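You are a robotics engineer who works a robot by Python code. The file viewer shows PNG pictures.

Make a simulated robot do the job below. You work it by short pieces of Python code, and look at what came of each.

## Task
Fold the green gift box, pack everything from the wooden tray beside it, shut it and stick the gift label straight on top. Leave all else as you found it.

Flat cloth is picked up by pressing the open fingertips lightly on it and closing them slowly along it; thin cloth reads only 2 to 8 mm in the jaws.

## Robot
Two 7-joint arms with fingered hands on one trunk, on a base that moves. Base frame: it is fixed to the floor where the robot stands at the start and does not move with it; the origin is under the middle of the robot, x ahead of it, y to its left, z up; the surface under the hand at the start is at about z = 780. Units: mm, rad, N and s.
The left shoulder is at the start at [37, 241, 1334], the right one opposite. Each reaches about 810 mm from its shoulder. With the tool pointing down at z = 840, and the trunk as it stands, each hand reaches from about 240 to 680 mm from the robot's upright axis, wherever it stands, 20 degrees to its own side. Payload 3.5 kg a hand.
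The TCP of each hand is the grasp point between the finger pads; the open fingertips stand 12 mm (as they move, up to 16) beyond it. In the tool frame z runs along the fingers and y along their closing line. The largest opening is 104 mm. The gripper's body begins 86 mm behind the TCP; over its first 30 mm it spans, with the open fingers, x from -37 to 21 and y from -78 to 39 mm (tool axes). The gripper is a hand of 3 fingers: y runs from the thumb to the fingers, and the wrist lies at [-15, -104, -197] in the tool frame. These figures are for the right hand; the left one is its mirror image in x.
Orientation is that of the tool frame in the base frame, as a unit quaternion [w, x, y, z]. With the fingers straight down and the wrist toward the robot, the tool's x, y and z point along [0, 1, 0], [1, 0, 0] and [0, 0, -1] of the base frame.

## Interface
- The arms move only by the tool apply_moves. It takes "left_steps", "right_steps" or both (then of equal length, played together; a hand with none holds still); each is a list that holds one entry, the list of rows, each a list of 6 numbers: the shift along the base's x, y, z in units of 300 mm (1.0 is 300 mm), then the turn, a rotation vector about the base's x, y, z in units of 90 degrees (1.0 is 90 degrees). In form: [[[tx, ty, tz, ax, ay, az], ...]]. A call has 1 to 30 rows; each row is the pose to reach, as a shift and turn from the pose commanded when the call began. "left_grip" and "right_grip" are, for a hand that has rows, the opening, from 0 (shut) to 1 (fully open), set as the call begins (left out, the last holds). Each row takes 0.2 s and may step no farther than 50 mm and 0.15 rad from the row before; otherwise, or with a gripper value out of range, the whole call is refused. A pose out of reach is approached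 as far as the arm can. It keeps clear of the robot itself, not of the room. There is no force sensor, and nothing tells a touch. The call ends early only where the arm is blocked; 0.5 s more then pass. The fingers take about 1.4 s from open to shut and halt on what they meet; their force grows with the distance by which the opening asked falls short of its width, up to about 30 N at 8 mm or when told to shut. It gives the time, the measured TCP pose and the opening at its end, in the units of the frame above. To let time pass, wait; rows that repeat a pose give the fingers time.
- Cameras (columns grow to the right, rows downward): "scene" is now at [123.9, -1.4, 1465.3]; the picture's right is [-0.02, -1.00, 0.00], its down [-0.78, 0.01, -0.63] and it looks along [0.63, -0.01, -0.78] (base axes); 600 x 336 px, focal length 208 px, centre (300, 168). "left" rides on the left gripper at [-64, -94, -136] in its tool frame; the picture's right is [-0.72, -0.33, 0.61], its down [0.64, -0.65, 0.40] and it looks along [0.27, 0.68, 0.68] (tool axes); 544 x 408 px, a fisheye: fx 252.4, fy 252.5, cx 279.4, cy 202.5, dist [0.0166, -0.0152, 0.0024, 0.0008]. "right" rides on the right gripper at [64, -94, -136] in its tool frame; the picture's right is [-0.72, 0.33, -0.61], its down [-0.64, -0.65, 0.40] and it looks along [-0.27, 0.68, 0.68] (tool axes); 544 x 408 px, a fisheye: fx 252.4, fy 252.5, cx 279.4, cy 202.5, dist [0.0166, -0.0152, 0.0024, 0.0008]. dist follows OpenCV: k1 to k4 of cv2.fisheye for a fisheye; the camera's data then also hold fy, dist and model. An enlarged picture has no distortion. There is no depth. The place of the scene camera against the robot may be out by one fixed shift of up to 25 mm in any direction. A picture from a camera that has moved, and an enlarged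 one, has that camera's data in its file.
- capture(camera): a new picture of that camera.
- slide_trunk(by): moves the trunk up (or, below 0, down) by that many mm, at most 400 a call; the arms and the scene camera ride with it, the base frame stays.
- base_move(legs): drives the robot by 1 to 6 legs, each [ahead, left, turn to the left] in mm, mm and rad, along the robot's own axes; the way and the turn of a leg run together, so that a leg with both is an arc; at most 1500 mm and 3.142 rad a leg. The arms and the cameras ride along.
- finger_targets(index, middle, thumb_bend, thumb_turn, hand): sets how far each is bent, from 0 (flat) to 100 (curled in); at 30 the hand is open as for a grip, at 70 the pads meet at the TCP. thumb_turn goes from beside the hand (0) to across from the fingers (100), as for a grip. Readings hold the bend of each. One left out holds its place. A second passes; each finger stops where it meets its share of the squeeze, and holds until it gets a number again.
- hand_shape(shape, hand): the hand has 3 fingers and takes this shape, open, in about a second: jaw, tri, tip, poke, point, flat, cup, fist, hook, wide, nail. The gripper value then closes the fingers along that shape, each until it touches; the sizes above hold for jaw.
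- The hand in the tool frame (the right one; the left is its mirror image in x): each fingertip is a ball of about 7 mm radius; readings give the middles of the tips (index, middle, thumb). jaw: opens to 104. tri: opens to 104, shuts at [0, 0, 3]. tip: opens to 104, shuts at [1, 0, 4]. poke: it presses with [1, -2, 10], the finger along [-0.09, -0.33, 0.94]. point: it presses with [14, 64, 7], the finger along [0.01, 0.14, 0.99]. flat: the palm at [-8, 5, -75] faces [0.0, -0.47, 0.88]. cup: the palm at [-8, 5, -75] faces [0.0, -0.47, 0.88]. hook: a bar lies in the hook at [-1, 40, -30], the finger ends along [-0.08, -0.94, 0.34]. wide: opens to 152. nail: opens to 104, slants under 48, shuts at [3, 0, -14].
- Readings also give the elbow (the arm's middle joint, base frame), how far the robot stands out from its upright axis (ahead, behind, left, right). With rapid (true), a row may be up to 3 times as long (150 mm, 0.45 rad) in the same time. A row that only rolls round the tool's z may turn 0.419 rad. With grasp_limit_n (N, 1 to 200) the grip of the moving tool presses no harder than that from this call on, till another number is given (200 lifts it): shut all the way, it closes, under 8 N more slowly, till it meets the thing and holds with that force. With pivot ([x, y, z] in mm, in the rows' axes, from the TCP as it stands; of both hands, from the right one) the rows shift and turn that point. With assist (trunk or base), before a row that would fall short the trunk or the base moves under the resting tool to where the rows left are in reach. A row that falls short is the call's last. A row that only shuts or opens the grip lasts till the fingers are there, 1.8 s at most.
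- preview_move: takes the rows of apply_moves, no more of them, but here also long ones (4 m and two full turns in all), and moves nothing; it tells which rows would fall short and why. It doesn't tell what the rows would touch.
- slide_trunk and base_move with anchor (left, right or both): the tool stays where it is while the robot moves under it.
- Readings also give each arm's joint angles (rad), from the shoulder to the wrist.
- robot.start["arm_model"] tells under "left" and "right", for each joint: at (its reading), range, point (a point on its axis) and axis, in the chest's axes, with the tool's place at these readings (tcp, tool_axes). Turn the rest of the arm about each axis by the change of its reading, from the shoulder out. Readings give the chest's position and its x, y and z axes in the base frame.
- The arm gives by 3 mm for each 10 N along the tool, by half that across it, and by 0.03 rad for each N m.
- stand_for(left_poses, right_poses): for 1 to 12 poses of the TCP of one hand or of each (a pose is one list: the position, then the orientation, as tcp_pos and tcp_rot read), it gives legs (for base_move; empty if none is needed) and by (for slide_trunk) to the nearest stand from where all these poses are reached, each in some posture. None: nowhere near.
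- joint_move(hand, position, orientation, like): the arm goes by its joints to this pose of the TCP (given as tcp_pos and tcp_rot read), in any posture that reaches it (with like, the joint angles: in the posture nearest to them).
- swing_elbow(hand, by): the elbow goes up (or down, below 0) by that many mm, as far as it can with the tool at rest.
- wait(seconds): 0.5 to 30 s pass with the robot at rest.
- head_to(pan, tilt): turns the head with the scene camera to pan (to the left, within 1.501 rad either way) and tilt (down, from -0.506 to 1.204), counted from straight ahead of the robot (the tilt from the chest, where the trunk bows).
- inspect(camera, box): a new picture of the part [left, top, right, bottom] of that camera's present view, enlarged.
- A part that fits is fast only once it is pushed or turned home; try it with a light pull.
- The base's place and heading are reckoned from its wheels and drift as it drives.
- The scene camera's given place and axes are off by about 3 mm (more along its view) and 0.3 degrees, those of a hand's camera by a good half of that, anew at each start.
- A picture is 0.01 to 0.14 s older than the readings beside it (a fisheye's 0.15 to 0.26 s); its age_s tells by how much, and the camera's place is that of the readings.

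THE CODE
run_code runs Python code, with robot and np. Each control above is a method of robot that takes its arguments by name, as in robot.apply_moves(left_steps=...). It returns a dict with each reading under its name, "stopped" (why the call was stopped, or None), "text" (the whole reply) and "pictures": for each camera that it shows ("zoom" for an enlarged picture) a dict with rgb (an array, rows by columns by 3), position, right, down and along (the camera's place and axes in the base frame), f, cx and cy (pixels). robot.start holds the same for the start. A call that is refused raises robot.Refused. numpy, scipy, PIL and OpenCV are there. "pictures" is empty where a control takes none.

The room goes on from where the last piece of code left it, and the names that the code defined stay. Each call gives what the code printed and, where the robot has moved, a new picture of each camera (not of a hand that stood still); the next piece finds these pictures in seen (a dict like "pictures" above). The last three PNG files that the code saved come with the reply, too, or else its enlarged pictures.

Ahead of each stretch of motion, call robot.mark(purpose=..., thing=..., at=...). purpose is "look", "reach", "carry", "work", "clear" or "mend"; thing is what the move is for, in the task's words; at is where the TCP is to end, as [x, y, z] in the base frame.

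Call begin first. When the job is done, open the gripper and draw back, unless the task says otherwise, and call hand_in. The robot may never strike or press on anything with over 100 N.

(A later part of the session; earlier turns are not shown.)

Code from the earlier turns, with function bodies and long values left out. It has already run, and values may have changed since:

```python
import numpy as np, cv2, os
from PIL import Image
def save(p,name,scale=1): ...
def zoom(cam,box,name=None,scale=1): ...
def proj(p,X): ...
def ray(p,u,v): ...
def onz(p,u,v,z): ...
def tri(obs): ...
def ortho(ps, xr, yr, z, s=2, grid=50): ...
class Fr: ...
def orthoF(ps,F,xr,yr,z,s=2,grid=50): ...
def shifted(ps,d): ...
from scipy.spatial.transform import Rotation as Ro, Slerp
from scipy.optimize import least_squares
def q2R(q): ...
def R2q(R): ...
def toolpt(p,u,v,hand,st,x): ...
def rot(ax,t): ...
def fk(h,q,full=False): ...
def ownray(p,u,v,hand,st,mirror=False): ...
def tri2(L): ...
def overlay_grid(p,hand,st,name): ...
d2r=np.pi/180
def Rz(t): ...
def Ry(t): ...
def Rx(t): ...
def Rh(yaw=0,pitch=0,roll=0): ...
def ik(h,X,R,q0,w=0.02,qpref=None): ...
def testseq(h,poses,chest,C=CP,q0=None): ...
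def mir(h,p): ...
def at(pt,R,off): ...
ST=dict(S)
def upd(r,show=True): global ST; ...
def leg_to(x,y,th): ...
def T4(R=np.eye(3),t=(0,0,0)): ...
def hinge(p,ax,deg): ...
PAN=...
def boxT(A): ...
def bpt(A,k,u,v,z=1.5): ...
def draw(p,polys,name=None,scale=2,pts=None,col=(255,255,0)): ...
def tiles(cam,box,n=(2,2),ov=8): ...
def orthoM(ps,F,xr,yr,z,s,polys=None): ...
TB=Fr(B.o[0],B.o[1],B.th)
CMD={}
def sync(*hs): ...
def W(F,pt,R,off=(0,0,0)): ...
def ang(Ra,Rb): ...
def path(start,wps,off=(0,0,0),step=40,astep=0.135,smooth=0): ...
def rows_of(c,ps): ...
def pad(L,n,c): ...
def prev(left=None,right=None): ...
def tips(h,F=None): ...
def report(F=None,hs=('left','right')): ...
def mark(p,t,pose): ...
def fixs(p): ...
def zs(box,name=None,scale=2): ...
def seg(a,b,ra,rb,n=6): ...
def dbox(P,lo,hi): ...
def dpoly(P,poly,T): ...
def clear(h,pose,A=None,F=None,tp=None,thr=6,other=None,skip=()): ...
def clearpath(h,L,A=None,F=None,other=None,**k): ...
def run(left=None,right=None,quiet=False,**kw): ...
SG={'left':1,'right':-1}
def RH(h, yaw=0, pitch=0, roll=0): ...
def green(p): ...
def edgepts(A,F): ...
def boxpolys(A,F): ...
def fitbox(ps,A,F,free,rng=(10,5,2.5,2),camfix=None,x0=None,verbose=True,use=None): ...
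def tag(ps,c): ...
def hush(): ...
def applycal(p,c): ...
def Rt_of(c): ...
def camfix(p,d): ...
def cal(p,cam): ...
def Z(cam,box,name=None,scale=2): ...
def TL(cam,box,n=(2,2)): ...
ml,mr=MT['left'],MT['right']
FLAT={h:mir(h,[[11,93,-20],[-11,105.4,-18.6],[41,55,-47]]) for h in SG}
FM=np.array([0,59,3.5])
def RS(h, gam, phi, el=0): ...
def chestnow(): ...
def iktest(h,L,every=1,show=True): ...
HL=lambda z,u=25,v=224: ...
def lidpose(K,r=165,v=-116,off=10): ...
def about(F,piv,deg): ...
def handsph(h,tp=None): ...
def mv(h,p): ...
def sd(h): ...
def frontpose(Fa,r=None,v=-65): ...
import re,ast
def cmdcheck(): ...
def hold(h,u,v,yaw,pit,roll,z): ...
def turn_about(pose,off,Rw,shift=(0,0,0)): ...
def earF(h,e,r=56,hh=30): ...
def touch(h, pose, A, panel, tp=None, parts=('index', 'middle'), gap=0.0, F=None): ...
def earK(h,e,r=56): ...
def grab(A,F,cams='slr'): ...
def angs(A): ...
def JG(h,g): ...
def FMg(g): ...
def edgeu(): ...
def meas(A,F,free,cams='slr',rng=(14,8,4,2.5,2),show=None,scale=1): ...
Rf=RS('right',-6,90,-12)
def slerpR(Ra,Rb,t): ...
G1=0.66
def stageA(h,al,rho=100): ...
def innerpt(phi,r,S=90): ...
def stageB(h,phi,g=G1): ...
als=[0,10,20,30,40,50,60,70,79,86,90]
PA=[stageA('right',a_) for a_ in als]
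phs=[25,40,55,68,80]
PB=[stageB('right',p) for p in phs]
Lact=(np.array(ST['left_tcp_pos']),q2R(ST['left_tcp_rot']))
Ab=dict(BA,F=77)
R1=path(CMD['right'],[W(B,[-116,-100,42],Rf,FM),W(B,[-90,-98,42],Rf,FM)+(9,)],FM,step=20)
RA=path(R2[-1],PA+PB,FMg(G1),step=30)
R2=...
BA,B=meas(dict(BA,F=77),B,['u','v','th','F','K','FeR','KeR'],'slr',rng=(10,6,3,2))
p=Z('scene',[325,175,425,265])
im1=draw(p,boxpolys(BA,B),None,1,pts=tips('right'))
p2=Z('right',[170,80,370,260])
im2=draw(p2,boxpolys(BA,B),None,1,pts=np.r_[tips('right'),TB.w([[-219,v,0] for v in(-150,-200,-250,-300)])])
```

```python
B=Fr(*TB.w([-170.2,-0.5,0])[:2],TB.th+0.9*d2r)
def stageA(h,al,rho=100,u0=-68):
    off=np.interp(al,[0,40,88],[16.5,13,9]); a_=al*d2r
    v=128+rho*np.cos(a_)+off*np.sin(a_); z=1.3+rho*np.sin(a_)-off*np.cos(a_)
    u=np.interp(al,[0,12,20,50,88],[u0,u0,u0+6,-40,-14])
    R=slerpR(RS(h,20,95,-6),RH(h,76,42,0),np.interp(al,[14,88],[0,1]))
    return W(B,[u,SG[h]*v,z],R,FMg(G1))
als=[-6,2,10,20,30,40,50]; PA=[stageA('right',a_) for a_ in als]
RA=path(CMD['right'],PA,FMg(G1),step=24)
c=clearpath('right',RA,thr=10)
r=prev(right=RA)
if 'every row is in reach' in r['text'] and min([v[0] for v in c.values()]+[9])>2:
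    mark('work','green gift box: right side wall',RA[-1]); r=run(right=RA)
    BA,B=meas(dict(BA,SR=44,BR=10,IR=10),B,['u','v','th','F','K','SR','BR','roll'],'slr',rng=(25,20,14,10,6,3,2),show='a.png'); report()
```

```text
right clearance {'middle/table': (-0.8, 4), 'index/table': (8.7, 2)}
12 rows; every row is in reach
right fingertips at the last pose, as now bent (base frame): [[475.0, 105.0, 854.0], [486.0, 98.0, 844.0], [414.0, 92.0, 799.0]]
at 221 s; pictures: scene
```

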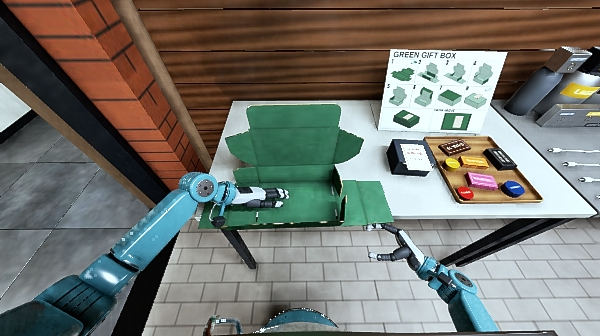

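```python
def stageA(h,al,rho=100,u0=-69):
    off=np.interp(al,[0,40,88],[16.5,13,9]); a_=al*d2r
    v=128+rho*np.cos(a_)+off*np.sin(a_); z=1.3+rho*np.sin(a_)-off*np.cos(a_)
    u=np.interp(al,[0,19,28,50,88],[u0,u0,u0+8,-40,-14])
    R=slerpR(RS(h,28,100,-6),RH(h,76,42,0),np.interp(al,[14,88],[0,1]))
    return W(B,[u,SG[h]*v,z],R,FMg(G1))
PA=[stageA('right',a_) for a_ in als]
RA=path(CMD['right'],PA,FMg(G1),step=24)
c=clearpath('right',RA,thr=10); print([round(clear('right',p,thr=30).get('middle/table',99),1) for p in RA])
r=prev(right=RA)
if 'every row is in reach' in r['text'] and min([v[0] for v in c.values()]+[9])>2:
    mark('work','green gift box: right side wall',RA[-1]); r=run(right=RA)
    BA,B=meas(dict(BA,SR=44,BR=10,IR=10),B,['u','v','th','F','K','SR','BR','roll'],'slr',rng=(25,20,14,10,6,3,2),show='a.png'); report()
```

```text
right clearance {'middle/table': (4.4, 3)}
[9.2, 9.6, 7.3, 4.4, 4.4, 10.2, 14.6, 22.5, 99, 99, 99, 99]
12 rows; every row is in reach
right fingertips at the last pose, as now bent (base frame): [[475.0, 105.0, 854.0], [486.0, 97.0, 844.0], [417.0, 96.0, 795.0]]
right tcp [ -71.8 -209.5   43.4] err [-0.6  1.  -0.8] 0.006 tips [[-44.1, -197.6, 73.7], [-34.3, -205.2, 62.6], [-102.2, -212.1, 14.3]] open 68.8 bend [43.0, 44.0, 44.0, 99.0] q [-0.01, 0.28, 0.17, 1.27, 2.1, -1.24, -1.29] elbow [-422. -329.  165.]
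fit n 601 med 0.88 delta {'u': -0.34, 'v': 1.58, 'th': 0.15, 'F': 1.21, 'K': -0.65, 'SR': 7.48, 'BR': -17.33, 'roll': 0.16} | pose in TB [-170.6    1.1] 1.05 {'K': 82.0, 'lid': 9.9, 'KeR': 78.8, 'WR': 12.0, 'F': 79.7, 'SR': 51.5, 'BR': -7.3, 'IR': 10.0, 'FeL': -0.8, 'FeR': 75.5} {'tuck': 53, 'WL': 48, 'KeL': 8, 'SL': 30, 'base': 90, 'F': 104, 'FeL': 31, 'IL': 27, 'lid': 13, 'WR': 59, 'KeR': 9, 'SR': 35, 'IR': 74, 'FeR': 14, 'K': 6}
left tcp [-38.3 108.2  -8.2] err [ 3.3 -2.1  9.4] 0.057 tips [[12.9, 25.9, 17.6], [35.4, 30.6, 8.4], [-29.9, 46.0, 47.1]] open 95.9 bend [1.0, 0.0, 70.0, 0.0] q [0.41, 0.46, -0.57, 1.58, 1.02, -1.1, -0.44] elbow [-294.  357.  196.]
right tcp [ -72.  -210.9   43.4] err [-0.6  1.  -0.8] 0.006 tips [[-44.3, -199.1, 73.7], [-34.5, -206.7, 62.6], [-102.4, -213.4, 14.3]] open 68.8 bend [43.0, 44.0, 44.0, 99.0] q [-0.01, 0.28, 0.17, 1.27, 2.1, -1.24, -1.29] elbow [-422. -330.  165.]
at 224 s; pictures: scene, right, a.png
```

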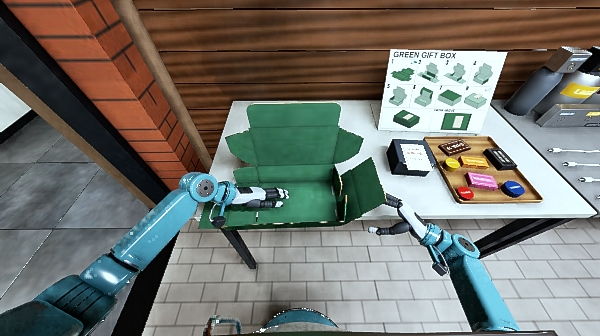

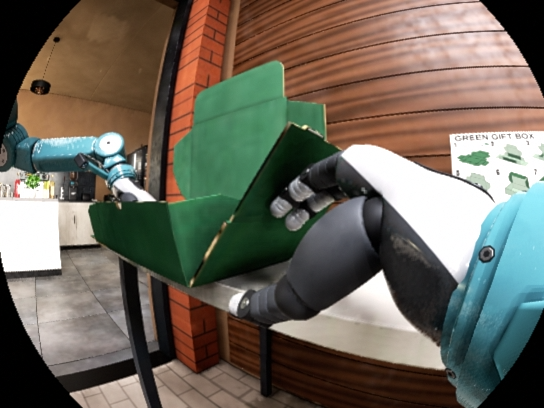

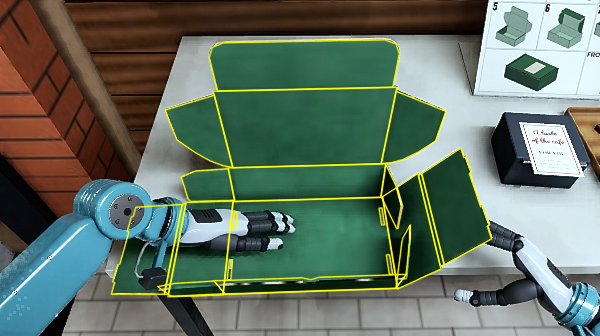

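```python
ps,sb=grab(BA,B,'slr')
for sel in('s','l','r','slr'):
    A2,B_,d=fitbox([p for p in ps if p['cam'] in sel],BA,B,['K','lid','WR'] if len(sel)==1 else ['u','K','lid','WR','WL'],rng=(6,4,3,2),verbose=False)
    print(sel,{k:round(v,1) for k,v in d.items()},[bpt(A2,'WR',u,v,2.6).round(1).tolist() for u,v in((229,-187),(200,-168))])
print([bpt(dict(BA,SR=s),'IR',76,-290.5,1.3).round(1).tolist() for s in(60,65,70,75)])
p=Z('scene',[315,105,405,205]); draw(p,boxpolys(A2,B_),'a.png',2)
```

```text
s {'K': np.float64(-1.4), 'lid': np.float64(1.2), 'WR': np.float64(0.6)} [[76.4, -185.5, 146.2], [81.4, -166.8, 117.4]]
l {'K': np.float64(-0.2), 'lid': np.float64(0.3), 'WR': np.float64(-0.3)} [[75.3, -185.7, 146.4], [80.2, -167.0, 117.6]]
r {'K': np.float64(-2.9), 'lid': np.float64(5.3), 'WR': np.float64(-0.1)} [[76.2, -185.7, 145.0], [82.2, -167.0, 116.4]]
slr {'u': np.float64(-0.0), 'K': np.float64(1.7), 'lid': np.float64(-2.5), 'WR': np.float64(-1.1), 'WL': np.float64(-0.9)} [[75.1, -185.9, 147.0], [79.1, -167.2, 118.2]]
[[76.0, -207.1, 142.7], [76.0, -194.5, 149.1], [76.0, -181.3, 154.3], [76.0, -167.8, 158.4]]
at 224 s; pictures: a.png
```

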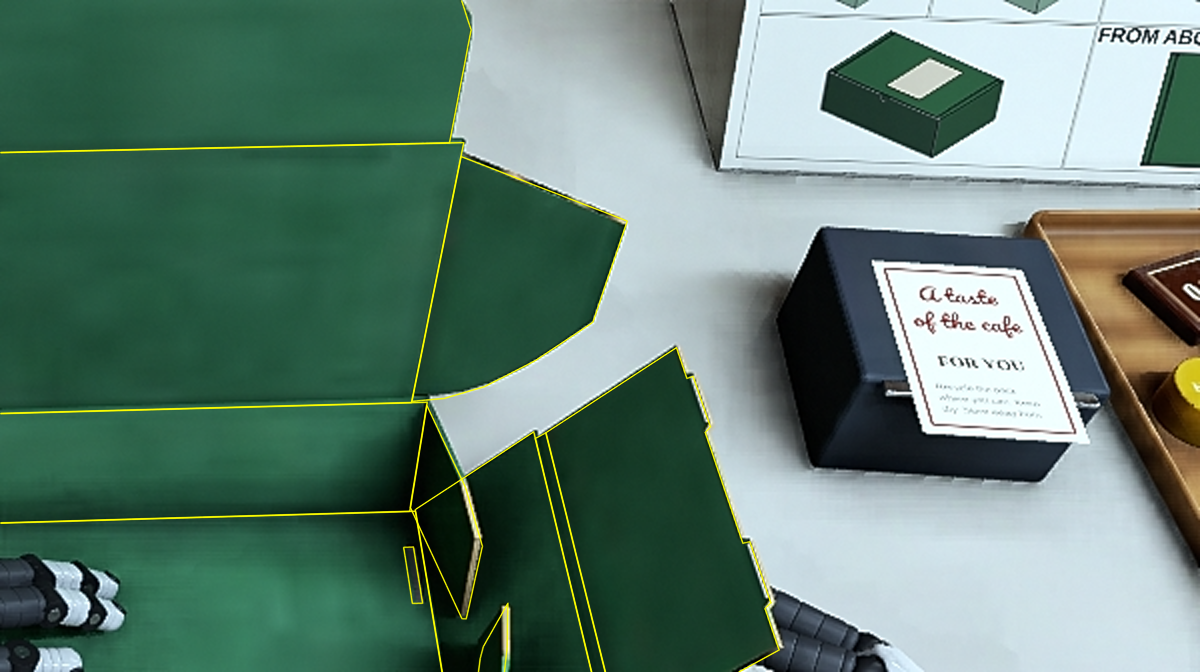

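```python
PA=[stageA('right',a_) for a_ in(56,62,68,73,78)]; RA=path(CMD['right'],PA,FMg(G1),step=24)
mark('work','green gift box: right side wall',RA[-1]); r=run(right=RA)
BA,B=meas(dict(BA,SR=78,BR=3,IR=3),B,['u','v','th','F','K','lid','WR','SR','BR'],'slr',rng=(14,10,6,3,2)); report()
p=Z('scene',[295,100,405,235]); draw(p,boxpolys(BA,B),'a.png',2)
```

```text
right tcp [ -36.4 -186.1   68.6] err [-0.6 -0.3 -1.1] 0.011 tips [[-28.7, -156.6, 96.9], [-12.3, -162.5, 94.1], [-50.5, -208.6, 35.9]] open 68.5 bend [44.0, 44.0, 44.0, 99.0] q [0.22, 0.38, 0.0, 1.33, 1.88, -1.35, -1.5] elbow [-358. -357.  176.]
fit n 459 med 0.99 delta {'u': -3.24, 'v': -2.81, 'th': 1.69, 'F': 0.12, 'K': -2.52, 'lid': 0.72, 'WR': 1.74, 'SR': 13.44, 'BR': -24.79} | pose in TB [-173.8   -1.8] 2.74 {'K': 79.5, 'lid': 10.6, 'KeR': 78.8, 'WR': 13.7, 'F': 79.8, 'SR': 91.4, 'BR': -21.8, 'IR': 3.0, 'FeL': -0.8, 'FeR': 75.5} {'tuck': 35, 'KeL': 5, 'F': 45, 'FeL': 12, 'SL': 36, 'IL': 18, 'WR': 43, 'KeR': 16, 'SR': 43, 'IR': 52, 'base': 122, 'FeR': 14, 'lid': 9, 'K': 9}
left tcp [-31.9 112.2  -8.1] err [ 3.1 -2.   9.5] 0.058 tips [[16.7, 28.4, 17.9], [39.8, 32.5, 7.4], [-25.5, 49.9, 47.4]] open 95.9 bend [1.0, 0.0, 70.0, 0.0] q [0.41, 0.46, -0.57, 1.58, 1.02, -1.1, -0.44] elbow [-280.  368.  196.]
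right tcp [ -38.5 -182.2   68.6] err [-0.6 -0.2 -1.1] 0.011 tips [[-30.0, -153.0, 96.9], [-13.7, -159.3, 94.1], [-53.3, -204.3, 35.9]] open 68.5 bend [44.0, 44.0, 44.0, 99.0] q [0.22, 0.38, 0.0, 1.33, 1.88, -1.35, -1.5] elbow [-365. -343.  176.]
at 226 s; pictures: scene, right, a.png
```

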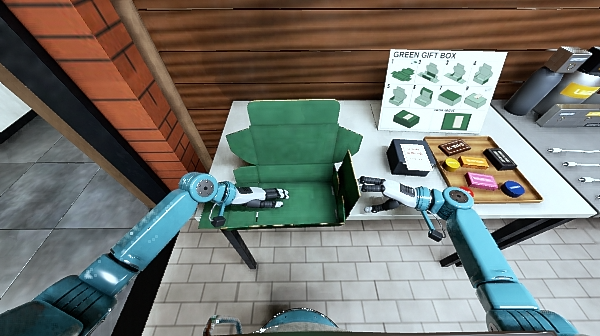

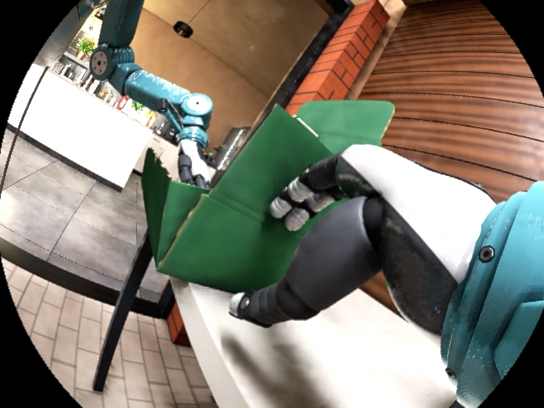

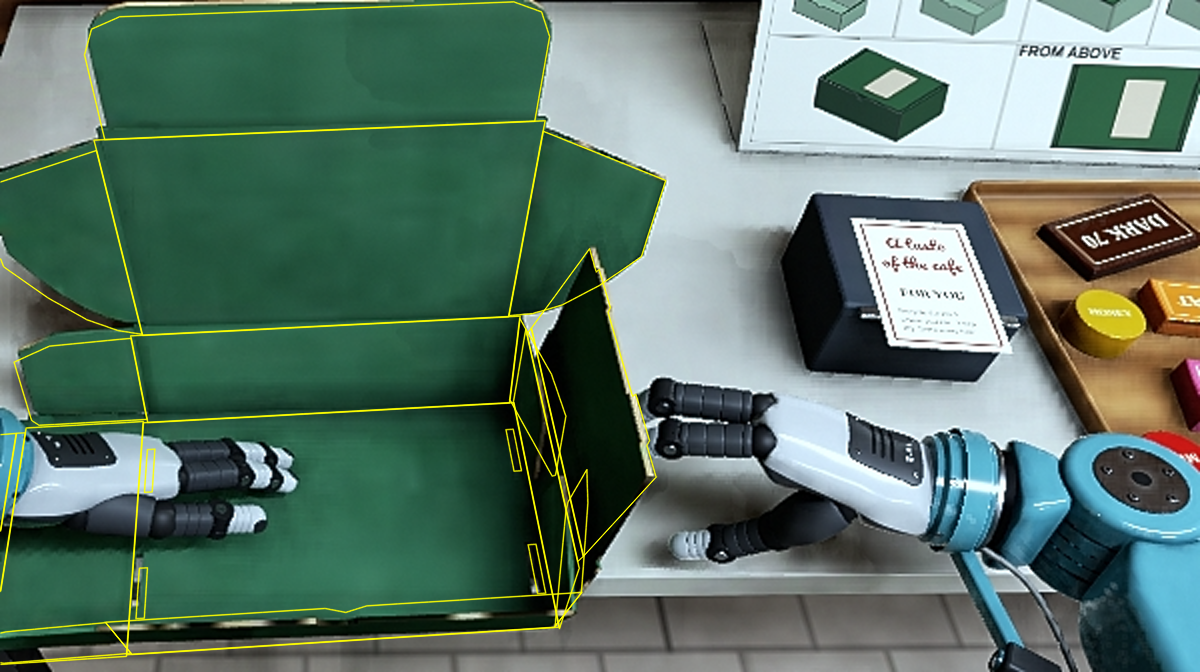

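```python
B=Fr(*TB.w([-170.4,0.3,0])[:2],TB.th+1.0*d2r); BA.update(K=81,lid=10.5,WR=12,F=79,FeR=90,KeR=90)
PB=[stageA('right',a_) for a_ in(84,90)]+[stageB('right',p) for p in(25,40,55,68,80)]; RA=path(CMD['right'],PB,FMg(G1),step=22)
mark('work','green gift box: roll the right side wall over',RA[-1]); r=run(right=RA)
A2,B_=meas(dict(BA,SR=89,BR=40,IR=40),B,['u','v','th','F','K','SR','BR'],'slr',rng=(8,6,3,2)); report()
p=Z('scene',[295,150,405,240]); draw(p,boxpolys(A2,B_),'a.png',2); p=Z('left',[220,10,360,120],'b.png',1.5)
```

```text
right tcp [  -5.5 -115.8   88.9] err [-0.1 -1.1  3.3] 0.014 tips [[-7.6, -76.7, 106.7], [7.2, -79.5, 106.4], [-8.6, -150.5, 65.3]] open 69.3 bend [43.0, 44.0, 44.0, 99.0] q [0.49, 0.36, -0.29, 1.4, 1.57, -1.37, -1.36] elbow [-282. -345.  201.]
fit n 493 med 0.73 delta {'u': -0.48, 'v': 0.87, 'th': -0.29, 'F': -4.53, 'K': -3.65, 'SR': 4.01, 'BR': -11.21} | pose in TB [-170.9    1.2] 0.71 {'K': 77.3, 'lid': 10.5, 'KeR': 90.0, 'WR': 12.0, 'F': 74.5, 'SR': 93.0, 'BR': 28.8, 'IR': 40.0, 'FeL': -0.8, 'FeR': 90.0} {'tuck': 84, 'WL': 20, 'KeL': 13, 'SL': 11, 'base': 88, 'F': 36, 'FeL': 11, 'IL': 35, 'WR': 51, 'K': 16, 'FeR': 27, 'KeR': 19, 'SR': 49, 'IR': 24, 'lid': 9}
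left tcp [-38.9 109.2  -8.1] err [ 2.9 -1.9  9.5] 0.057 tips [[12.6, 27.1, 17.7], [36.0, 32.4, 8.2], [-30.3, 47.1, 47.2]] open 95.9 bend [1.0, 0.0, 70.0, 0.0] q [0.41, 0.46, -0.57, 1.58, 1.02, -1.1, -0.44] elbow [-295.  357.  196.]
right tcp [  -5.5 -115.8   88.9] err [-0.1 -1.1  3.3] 0.014 tips [[-7.6, -76.7, 106.7], [7.2, -79.5, 106.4], [-8.6, -150.5, 65.3]] open 69.3 bend [43.0, 44.0, 44.0, 99.0] q [0.49, 0.36, -0.29, 1.4, 1.57, -1.37, -1.36] elbow [-282. -345.  201.]
at 228 s; pictures: scene, right, a.png, b.png
```

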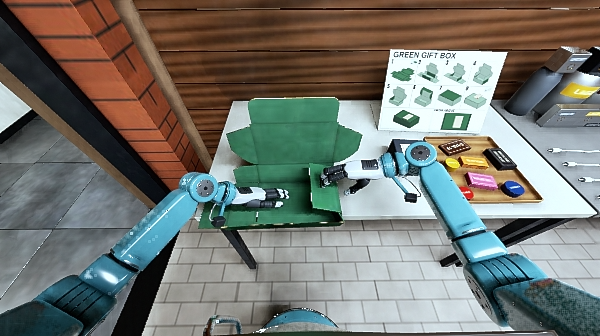

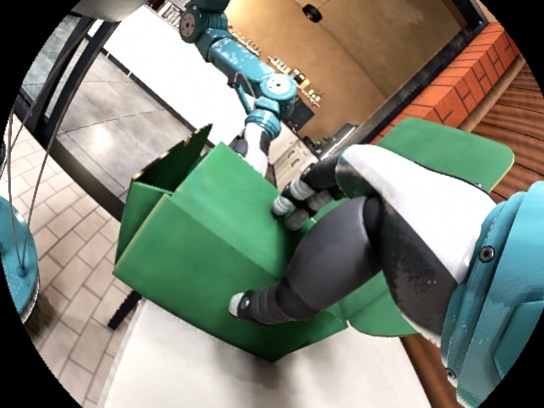

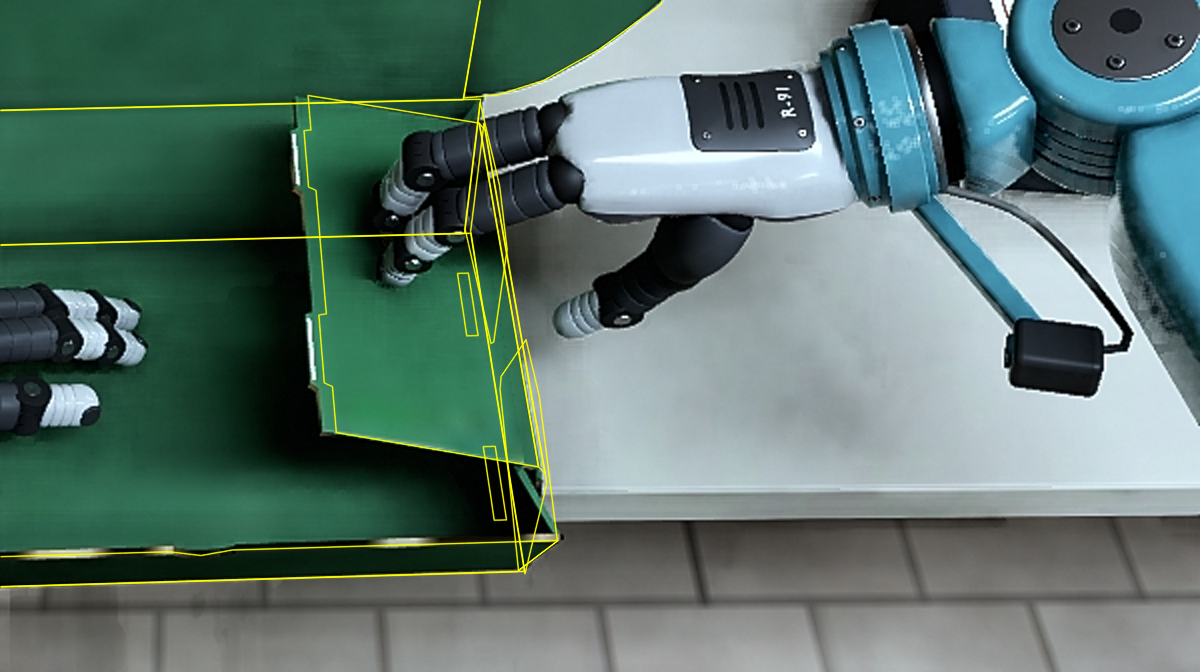

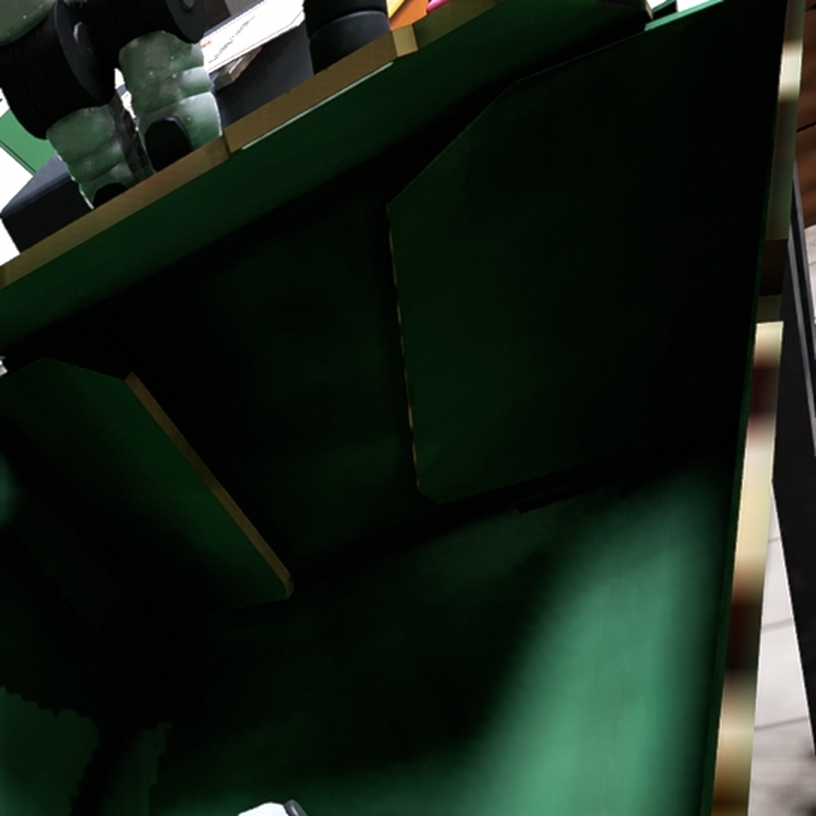

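```python
G2=0.47
def stageB(h,phi,g=G1,u=0):
    r=np.interp(phi,[20,55,90,180],[26,48,49,48]); p=innerpt(phi,r); p[0]=u; p[1]*=-SG[h]
    return W(B,p,RH(h,np.interp(phi,[20,90,130],[78,86,90]),np.interp(phi,[20,75,100,135,180],[42,32,20,2,0]),0),FMg(g))
PB=[stageB('right',p,G2) for p in(90,102,114,125)]
for p,pz in zip((90,102,114,125),PB): print(p,B.l(pz[0]+JG('right',G2)@pz[1].T).round().tolist(),clear('right',pz,dict(BA,SR=90,BR=p/2,IR=p/2),B,tp=JG('right',G2),thr=6,other=Lact))
RA=path(CMD['right'],PB,FMg(G2),step=14)
mark('work','green gift box: roll the right side wall over',RA[-1]); r=run(right=RA,right_grip=G2)
def bright(p,name,scale=2,g=0.5,polys=None):
    q=dict(p,rgb=(255*(np.asarray(p['rgb'])/255.)**g).astype(np.uint8)); draw(q,polys,name,scale)
p=Z('scene',[295,150,405,240]); bright(p,'a.png',2,0.7); p=Z('left',[220,10,360,120]); bright(p,'b.png',1,0.5)
```

```text
90 [[-6.0, -74.0, 94.0], [11.0, -75.0, 93.0], [-4.0, -133.0, 68.0]] {'index/IR': 0.2, 'middle/IR': -0.3, 'thumb/FeR': 6.0, 'thumb/SR': -3.8, 'thumb/BR': 1.4}
102 [[-6.0, -73.0, 83.0], [11.0, -74.0, 82.0], [-3.0, -134.0, 63.0]] {'index/IR': 0.3, 'middle/IR': -0.3, 'thumb/SR': -2.4, 'thumb/BR': 2.3}
114 [[-6.0, -75.0, 72.0], [11.0, -75.0, 72.0], [-2.0, -137.0, 59.0]] {'index/IR': 0.3, 'middle/IR': -0.3, 'thumb/SR': 0.7, 'thumb/BR': 4.3}
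125 [[-6.0, -78.0, 63.0], [11.0, -78.0, 62.0], [-1.0, -141.0, 56.0]] {'index/IR': 0.2, 'middle/IR': -0.2, 'thumb/SR': 4.7}
NOTE ['stopped in row 4 (right hand): the arm was blocked; the commanded pose is now the measured one']
STOPPED stopped in row 4 (right hand): the arm was blocked; the commanded pose is now the measured one
left tcp [-33.2 106.4  -5.7] err [ 8.6 -4.7 11.9] 0.088 tips [[17.8, 25.0, 23.2], [36.6, 31.8, 10.0], [-25.9, 45.5, 51.2]] open 95.9 bend [1.0, 3.0, 70.0, 0.0] q [0.4, 0.46, -0.56, 1.59, 1.03, -1.08, -0.46] elbow [-300.  359.  192.]
right tcp [   4.1 -104.5   93.6] err [ 4.3  5.2 30.9] 0.1 tips [[-2.3, -73.8, 95.0], [14.0, -73.7, 97.0], [5.6, -137.1, 83.4]] open 47.1 bend [52.0, 52.0, 51.0, 100.0] q [0.66, 0.36, -0.48, 1.45, 1.34, -1.44, -1.15] elbow [-244. -334.  222.]
at 230 s; pictures: scene, right, left, a.png, b.png
```

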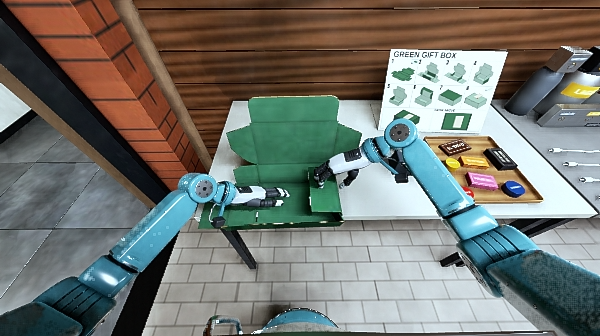

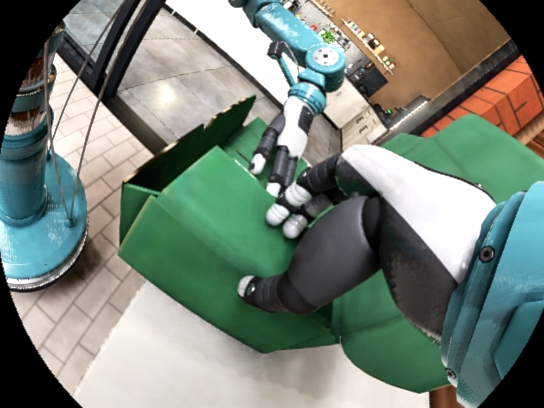

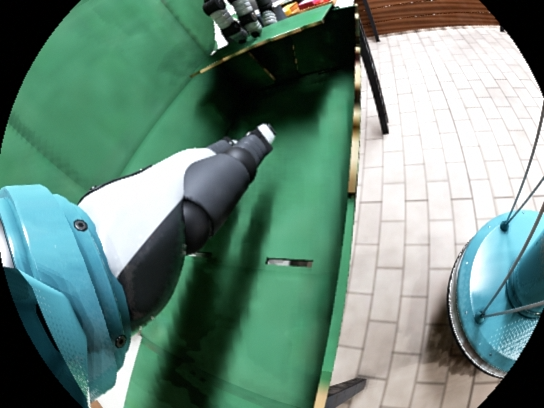

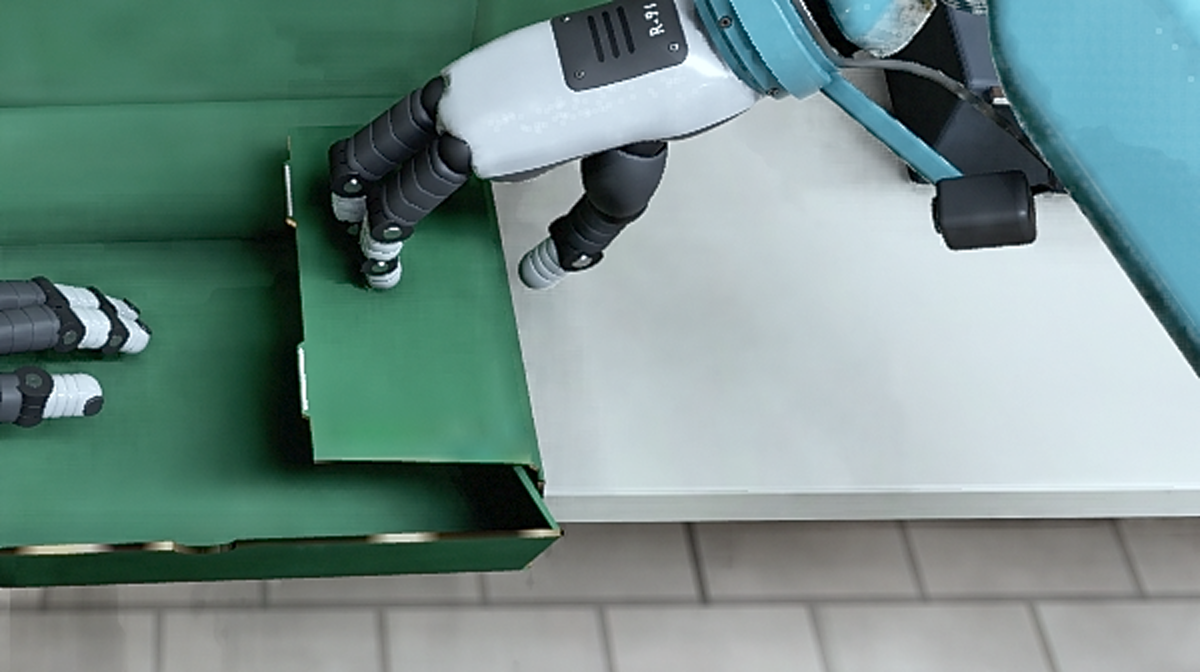

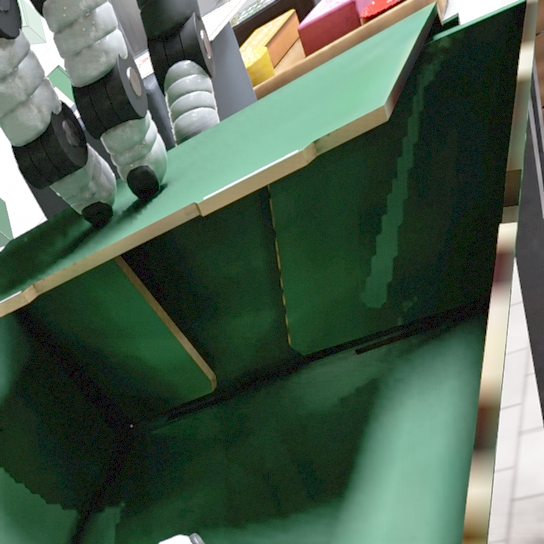

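```python
sync('right')
ps,sb=grab(dict(BA,SR=93,BR=42,IR=42),B,'slr')
A2,B_,d=fitbox(ps,dict(BA,SR=93,BR=42,IR=42,F=75,K=78,FeR=100,KeR=100),B,['u','v','th','F','K','SR','BR','roll','tilt'],rng=(8,6,3,2),use=[k for k in PAN if k not in('FeR','KeR')])
pl=Z('left',[225,15,365,115]); P=boxpolys(A2,B_); bright(pl,'a.png',2,0.45,{k:P[k] for k in('FeR','KeR','IR','SR','s1R','s2R','base')})
pr=Z('right',[110,100,370,370]); bright(pr,'b.png',2,0.7,{k:P[k] for k in('FeR','KeR','IR','SR','F','K','BR')})
```

```text
fit n 616 med 0.78 delta {'u': 1.09, 'v': 0.85, 'th': -0.18, 'F': 2.92, 'K': -2.41, 'SR': -0.26, 'BR': -1.6, 'roll': -0.09, 'tilt': 0.92} | pose in TB [-169.3    1.2] 0.82 {'K': 75.6, 'lid': 10.5, 'KeR': 100.0, 'WR': 12.0, 'F': 77.9, 'SR': 92.7, 'BR': 40.4, 'IR': 42.0, 'FeL': -0.8, 'FeR': 100.0} {'lid': 19, 'tuck': 70, 'WL': 39, 'KeL': 13, 'SL': 25, 'base': 104, 'F': 86, 'FeL': 29, 'IL': 47, 'WR': 42, 'K': 17, 'SR': 71, 'IR': 54}
at 230 s; pictures: a.png, b.png
```

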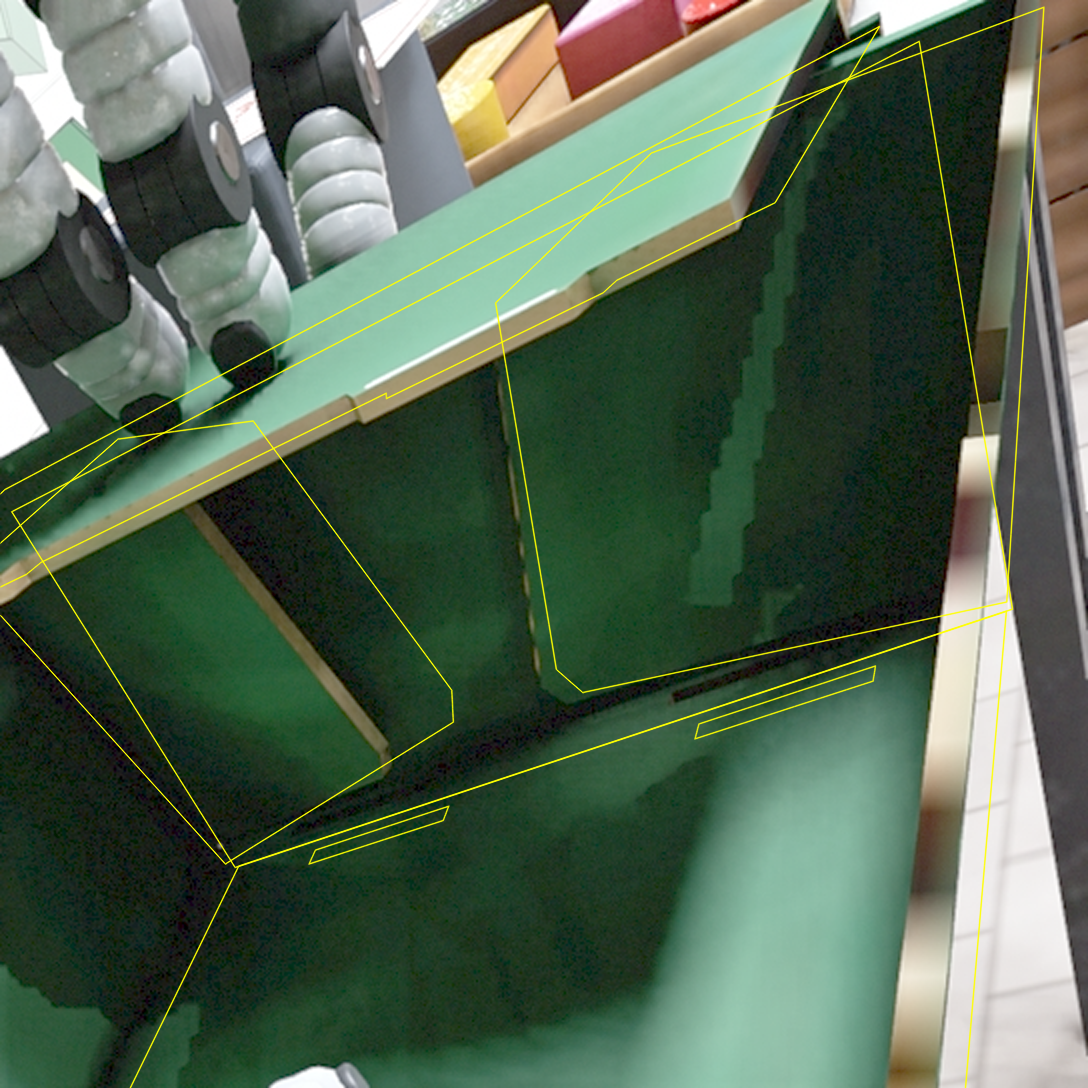

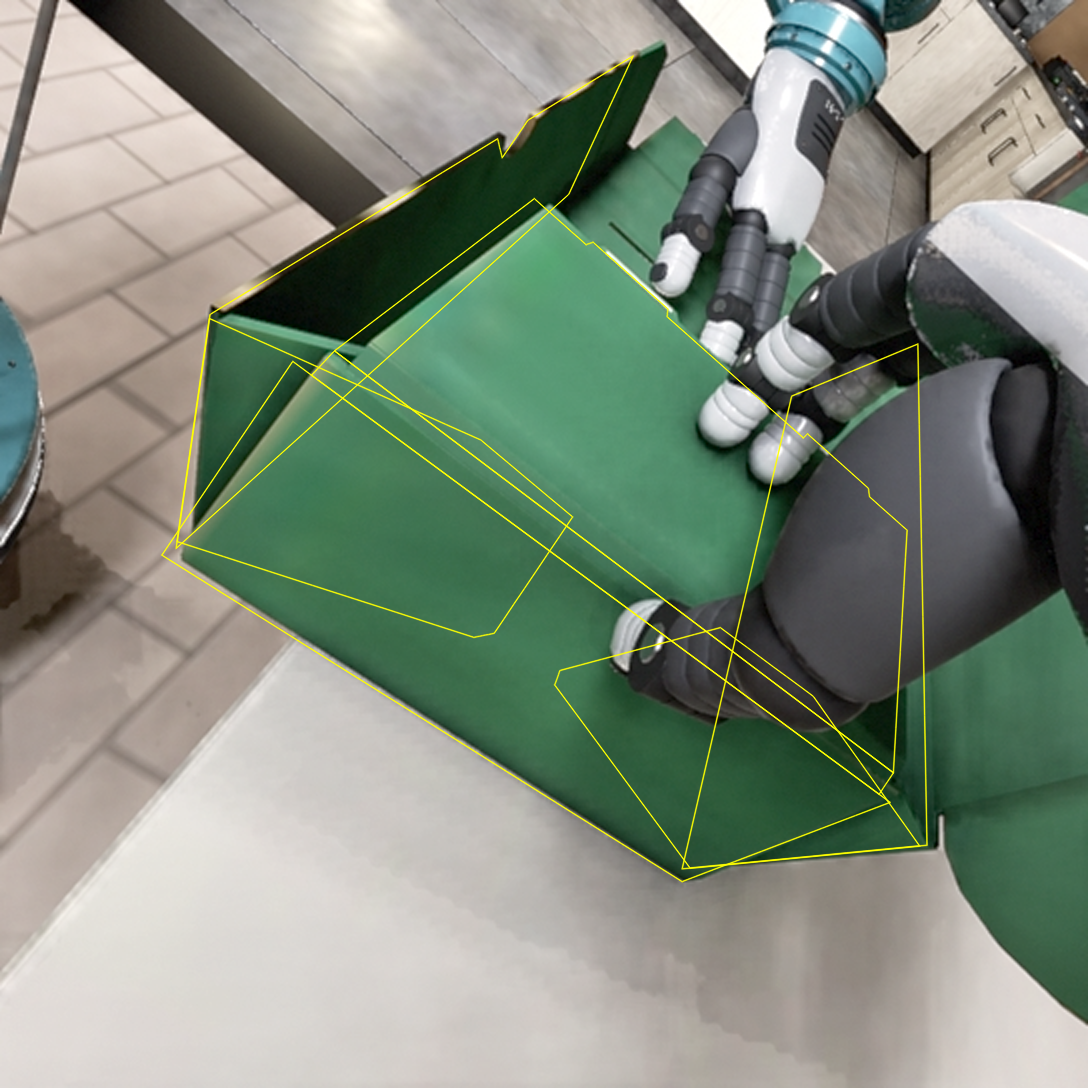

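```python
B=Fr(*TB.w([-170,1.0,0])[:2],TB.th+0.85*d2r); BA.update(K=76,F=76,SR=96,BR=42,IR=42,FeR=108,KeR=113)
def backpull(h,K,e):
    k='Ke'+sd(h); A={'K':K,k:e}; pt=bpt(A,k,82+52,SG[h]*(125+30),-7.5)
    return touch(h,W(B,pt,RH(h,76,6,0),FLAT[h][0]),A,k,FLAT[h])
PBk=[backpull('left',K,e) for K,e in((67,0),(76,0),(84,4),(93,8))]
Ract=CMD['right']
for pz,(K,e) in zip(PBk,((76,0),(76,0),(84,4),(93,8))): print(B.l(pz[0]+FLAT['left']@pz[1].T).round().tolist(),clear('left',pz,dict(BA,K=K,KeL=e),B,thr=12))
up=(PBk[0][0]+B.R@[-2,26,34],PBk[0][1])
L1=path(CMD['left'],[(CMD['left'][0]+[0,0,42],CMD['left'][1],20),W(B,[50,130,92],RH('left',66,2,6),ml),W(B,[100,195,100],RH('left',74,6,0),ml),up,PBk[0]+(20,)],ml,step=40)
clearpath('left',L1[2:],BA,B,thr=10,other=Ract)
L2=path(L1[-1],PBk[1:],ml,step=8)
r=prev(left=L1+L2)
```

```text
[[128.0, 155.0, 38.0], [152.0, 148.0, 38.0], [89.0, 187.0, 61.0]] {'index/KeL': 10.4, 'thumb/KeL': -0.3}
[[116.0, 155.0, 46.0], [141.0, 148.0, 46.0], [77.0, 187.0, 69.0]] {'index/KeL': -0.1}
[[103.0, 156.0, 51.0], [127.0, 149.0, 51.0], [64.0, 188.0, 74.0]] {'index/KeL': 0.5}
[[87.0, 156.0, 54.0], [111.0, 150.0, 54.0], [48.0, 189.0, 77.0]] {'index/KeL': 0.7}
left clearance {'thumb/KeL': (-0.3, 11)}
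20 rows; every row is in reach
left fingertips at the last pose, as now bent (base frame): [[641.0, 446.0, 850.0], [664.0, 442.0, 841.0], [605.0, 484.0, 865.0]]
at 230 s; pictures: scene
```

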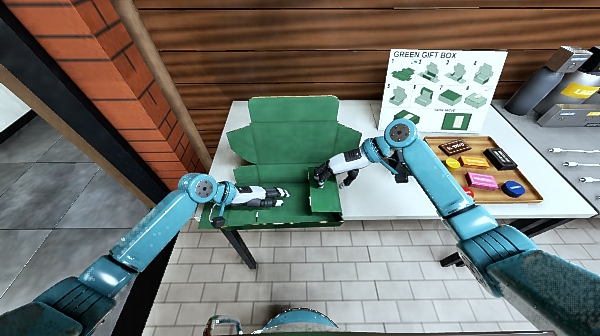

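```python
d=cmdcheck()
if np.linalg.norm(d['left'])>6: sync('left'); print('left re-synced'); d=cmdcheck()
PBk=[backpull('left',K,e) for K,e in((71.5,0),(76,0),(84,4),(93,8))]; PBk[0]=(PBk[0][0]+[0,0,3],PBk[0][1])
up=(PBk[0][0]+B.R@[-4,24,36],PBk[0][1])
L1=path(CMD['left'],[(CMD['left'][0]+[0,0,36],CMD['left'][1],18),W(B,[50,130,92],RH('left',66,2,6),ml),W(B,[100,195,100],RH('left',74,6,0),ml),up,PBk[0]+(16,)],ml,step=40)
c=clearpath('left',L1[2:],BA,B,thr=10,other=Ract)
R1=path(CMD['right'],[(CMD['right'][0]+B.R@[0,-9,1.5],CMD['right'][1],3.5)])
print(len(L1)); hush()
```

```text
left cmd-mine [[4.6, -0.8, 12.2], [5.1, -1.5, 11.5], [3.8, -2.0, 8.1]]
right cmd-mine [[-0.4, 0.5, -4.0], [0.3, -0.2, -5.0], [-2.8, 0.3, -3.4]]
left re-synced
left cmd-mine [[-2.8, 2.8, -7.2], [-3.2, 2.6, -9.0], [-1.1, 0.6, -7.2]]
right cmd-mine [[-0.4, 0.5, -4.0], [0.3, -0.2, -5.0], [-2.8, 0.3, -3.4]]
left clearance {'index/KeL': (6.0, 10), 'thumb/KeL': (7.5, 10)}
13
at 230 s; pictures: scene
```

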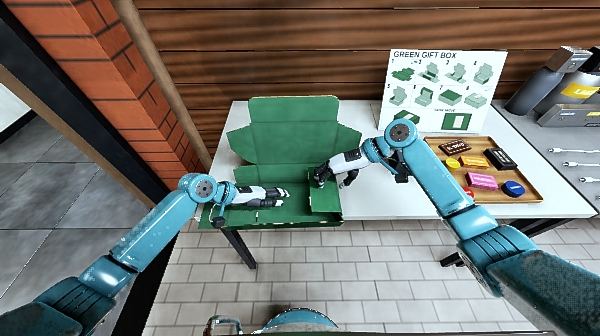

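```python
def getcmd(hs=('left','right')):
    acc={h:[] for h in SG}
    for s in np.linspace(-0.45,0.45,7):
        t=robot.preview_move(left_steps=[[[s/300]*3+[0]*3]],right_steps=[[[s/300]*3+[0]*3]])['text']
        for h in SG: acc[h].append(np.array(ast.literal_eval(re.search(h+r' fingertips at the last pose.*?: (\[\[.*?\]\])',t).group(1)))-s)
    for h in hs:
        P=np.mean(acc[h],0); Q=np.array(ST[h+'_fingertips']); Rm=q2R(ST[h+'_tcp_rot'])
        def res(x):
            R=Ro.from_rotvec(x[3:]).as_matrix()@Rm; return np.r_[((Q-Q.mean(0))@R.T+P.mean(0)+x[:3]-P).ravel(),x[3:]*8]
        x=least_squares(res,np.zeros(6)).x; R=Ro.from_rotvec(x[3:]).as_matrix()@Rm; CMD[h]=(P.mean(0)+x[:3]-R@Q.mean(0),R)
        print(h,'cmd - measured',(CMD[h][0]-ST[h+'_tcp_pos']).round(1),x[3:].round(3))
getcmd()
La=path(CMD['left'],[(CMD['left'][0]+[0,0,42],CMD['left'][1],20),W(B,[50,130,92],RH('left',66,2,6),ml)],ml,step=40)
R1=path(CMD['right'],[(CMD['right'][0]+B.R@[0,-9,4],CMD['right'][1],3.5)])
mark('mend','green gift box: set the back wall upright',PBk[-1]); r=run(left=La,right=R1)
sync('left')
Lb=path(CMD['left'],[W(B,[100,195,100],RH('left',74,6,0),ml),up,PBk[0]+(16,)],ml,step=40)
r=run(left=Lb)
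A2,B_=meas(BA,B,['u','v','th','F','K','SR','BR'],'sr',rng=(8,6,3,2)); report(B_)
p=Z('scene',[200,130,380,240]); draw(p,boxpolys(A2,B_),'a.png',2)
```

```text
left cmd - measured [-5.6  0.7 -7. ] [-0.009  0.038  0.024]
right cmd - measured [-1.3  0.1 -3.7] [-0.011  0.043 -0.025]
left tcp [ -4.7 224.6  74.4] err [-0.4  4.1  3.4] 0.041 tips [[22.9, 131.9, 101.0], [47.1, 131.9, 95.5], [-18.5, 160.0, 125.7]] open 95.9 bend [1.0, 0.0, 70.0, 0.0] q [0.52, 0.71, -0.45, 1.63, 1.32, -1.29, -0.79] elbow [-280.  425.  247.]
right tcp [   3.4 -113.1   96.2] err [0.8 1.  2.3] 0.053 tips [[-2.9, -82.5, 98.3], [13.6, -83.7, 98.8], [4.0, -143.8, 86.3]] open 46.7 bend [52.0, 53.0, 52.0, 100.0] q [0.66, 0.38, -0.47, 1.47, 1.34, -1.45, -1.15] elbow [-243. -348.  223.]
left tcp [115.4 246.3  15.4] err [ 4.3  1.  -0.7] 0.008 tips [[127.0, 152.6, 49.2], [151.4, 149.0, 46.2], [87.8, 187.5, 68.0]] open 95.9 bend [1.0, 0.0, 70.0, 0.0] q [1.01, 0.35, -0.49, 0.46, 1.4, -1.28, -1.64] elbow [-159.  326.  297.]
fit n 523 med 0.66 delta {'u': -1.39, 'v': -0.64, 'th': 0.02, 'F': -1.15, 'K': 0.96, 'SR': -7.05, 'BR': -8.26} | pose in TB [-171.4    0.3] 0.87 {'K': 77.0, 'lid': 10.5, 'KeR': 113.0, 'WR': 12.0, 'F': 74.8, 'SR': 88.9, 'BR': 33.7, 'IR': 42.0, 'FeL': -0.8, 'FeR': 108.0} {'tuck': 54, 'WL': 43, 'KeL': 10, 'IL': 87, 'base': 73, 'F': 65, 'FeL': 33, 'SL': 8, 'WR': 14, 'lid': 8, 'KeR': 12, 'SR': 67, 'IR': 22, 'FeR': 19, 'K': 8}
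left tcp [116.9 246.9  15.4] err [ 4.4  1.  -0.7] 0.008 tips [[128.4, 153.2, 49.2], [152.9, 149.6, 46.2], [89.2, 188.1, 68.0]] open 95.9 bend [1.0, 0.0, 70.0, 0.0] q [1.01, 0.35, -0.49, 0.46, 1.4, -1.28, -1.64] elbow [-158.  327.  297.]
right tcp [   5.2 -113.    96.9] err [1.2 0.6 3. ] 0.053 tips [[-0.8, -82.2, 99.4], [15.9, -81.6, 100.1], [5.8, -143.7, 87.1]] open 47.3 bend [52.0, 52.0, 52.0, 100.0] q [0.66, 0.38, -0.47, 1.47, 1.34, -1.45, -1.15] elbow [-242. -347.  223.]
at 233 s; pictures: scene, right, left, a.png
```

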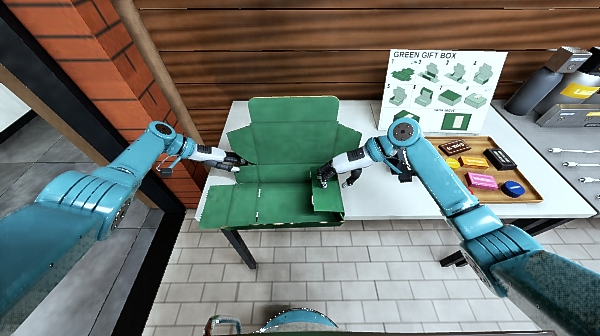

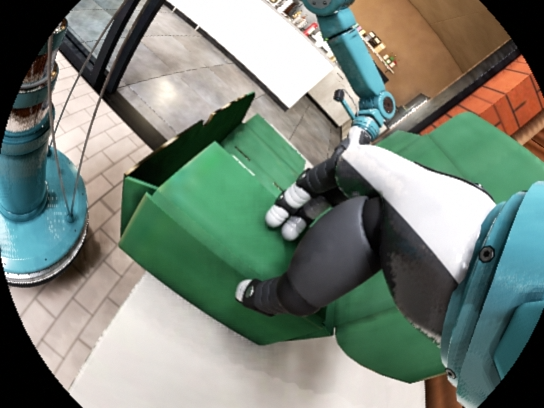

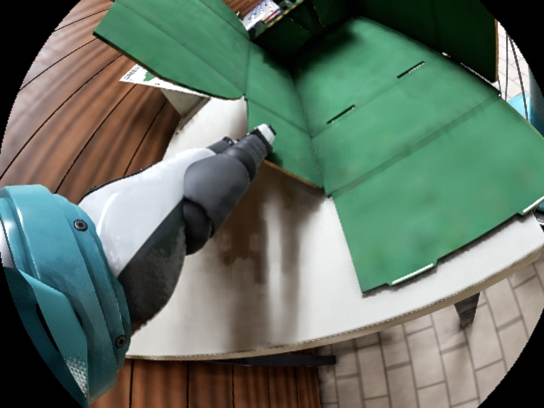

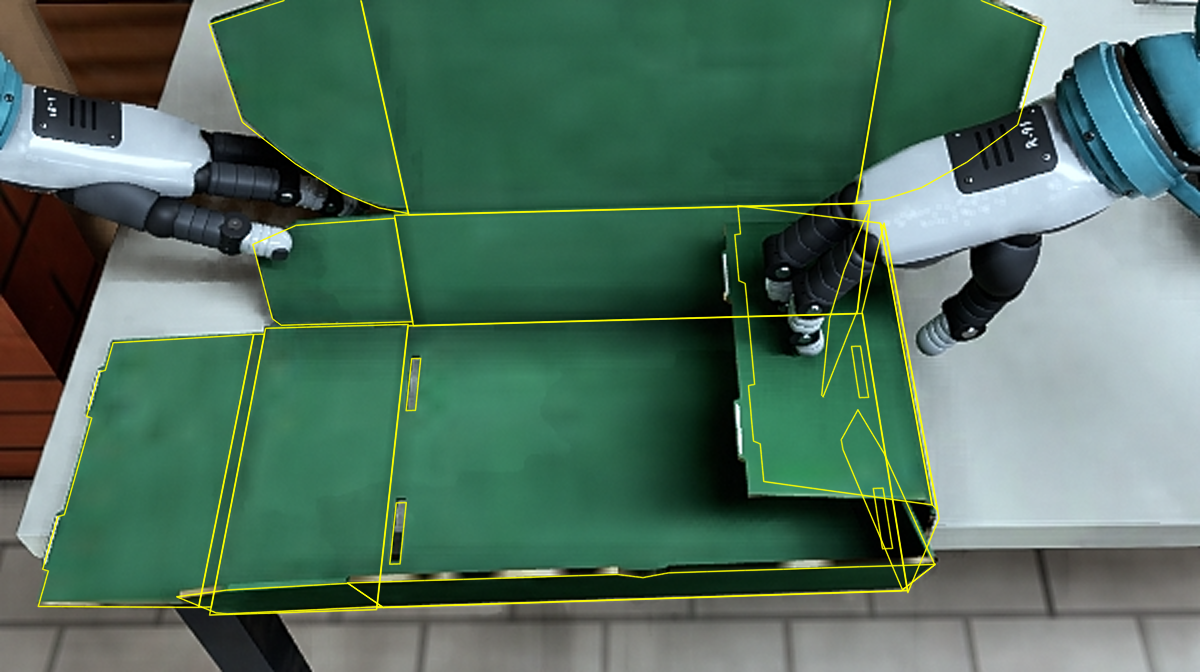

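```python
import inspect as _i
from PIL import Image
ps={}
for c in ['scene','left','right']:
    r=robot.capture(camera=c); ps[c]=r['pictures'][c]
    im=Image.fromarray(np.asarray(ps[c]['rgb']).astype('uint8')); im=im.resize((im.width*2,im.height*2),Image.LANCZOS); im.save(f'cur_{c}.png')
print(r['text'])
```

```text
taken
at 233 s; pictures: cur_scene.png, cur_left.png, cur_right.png
```

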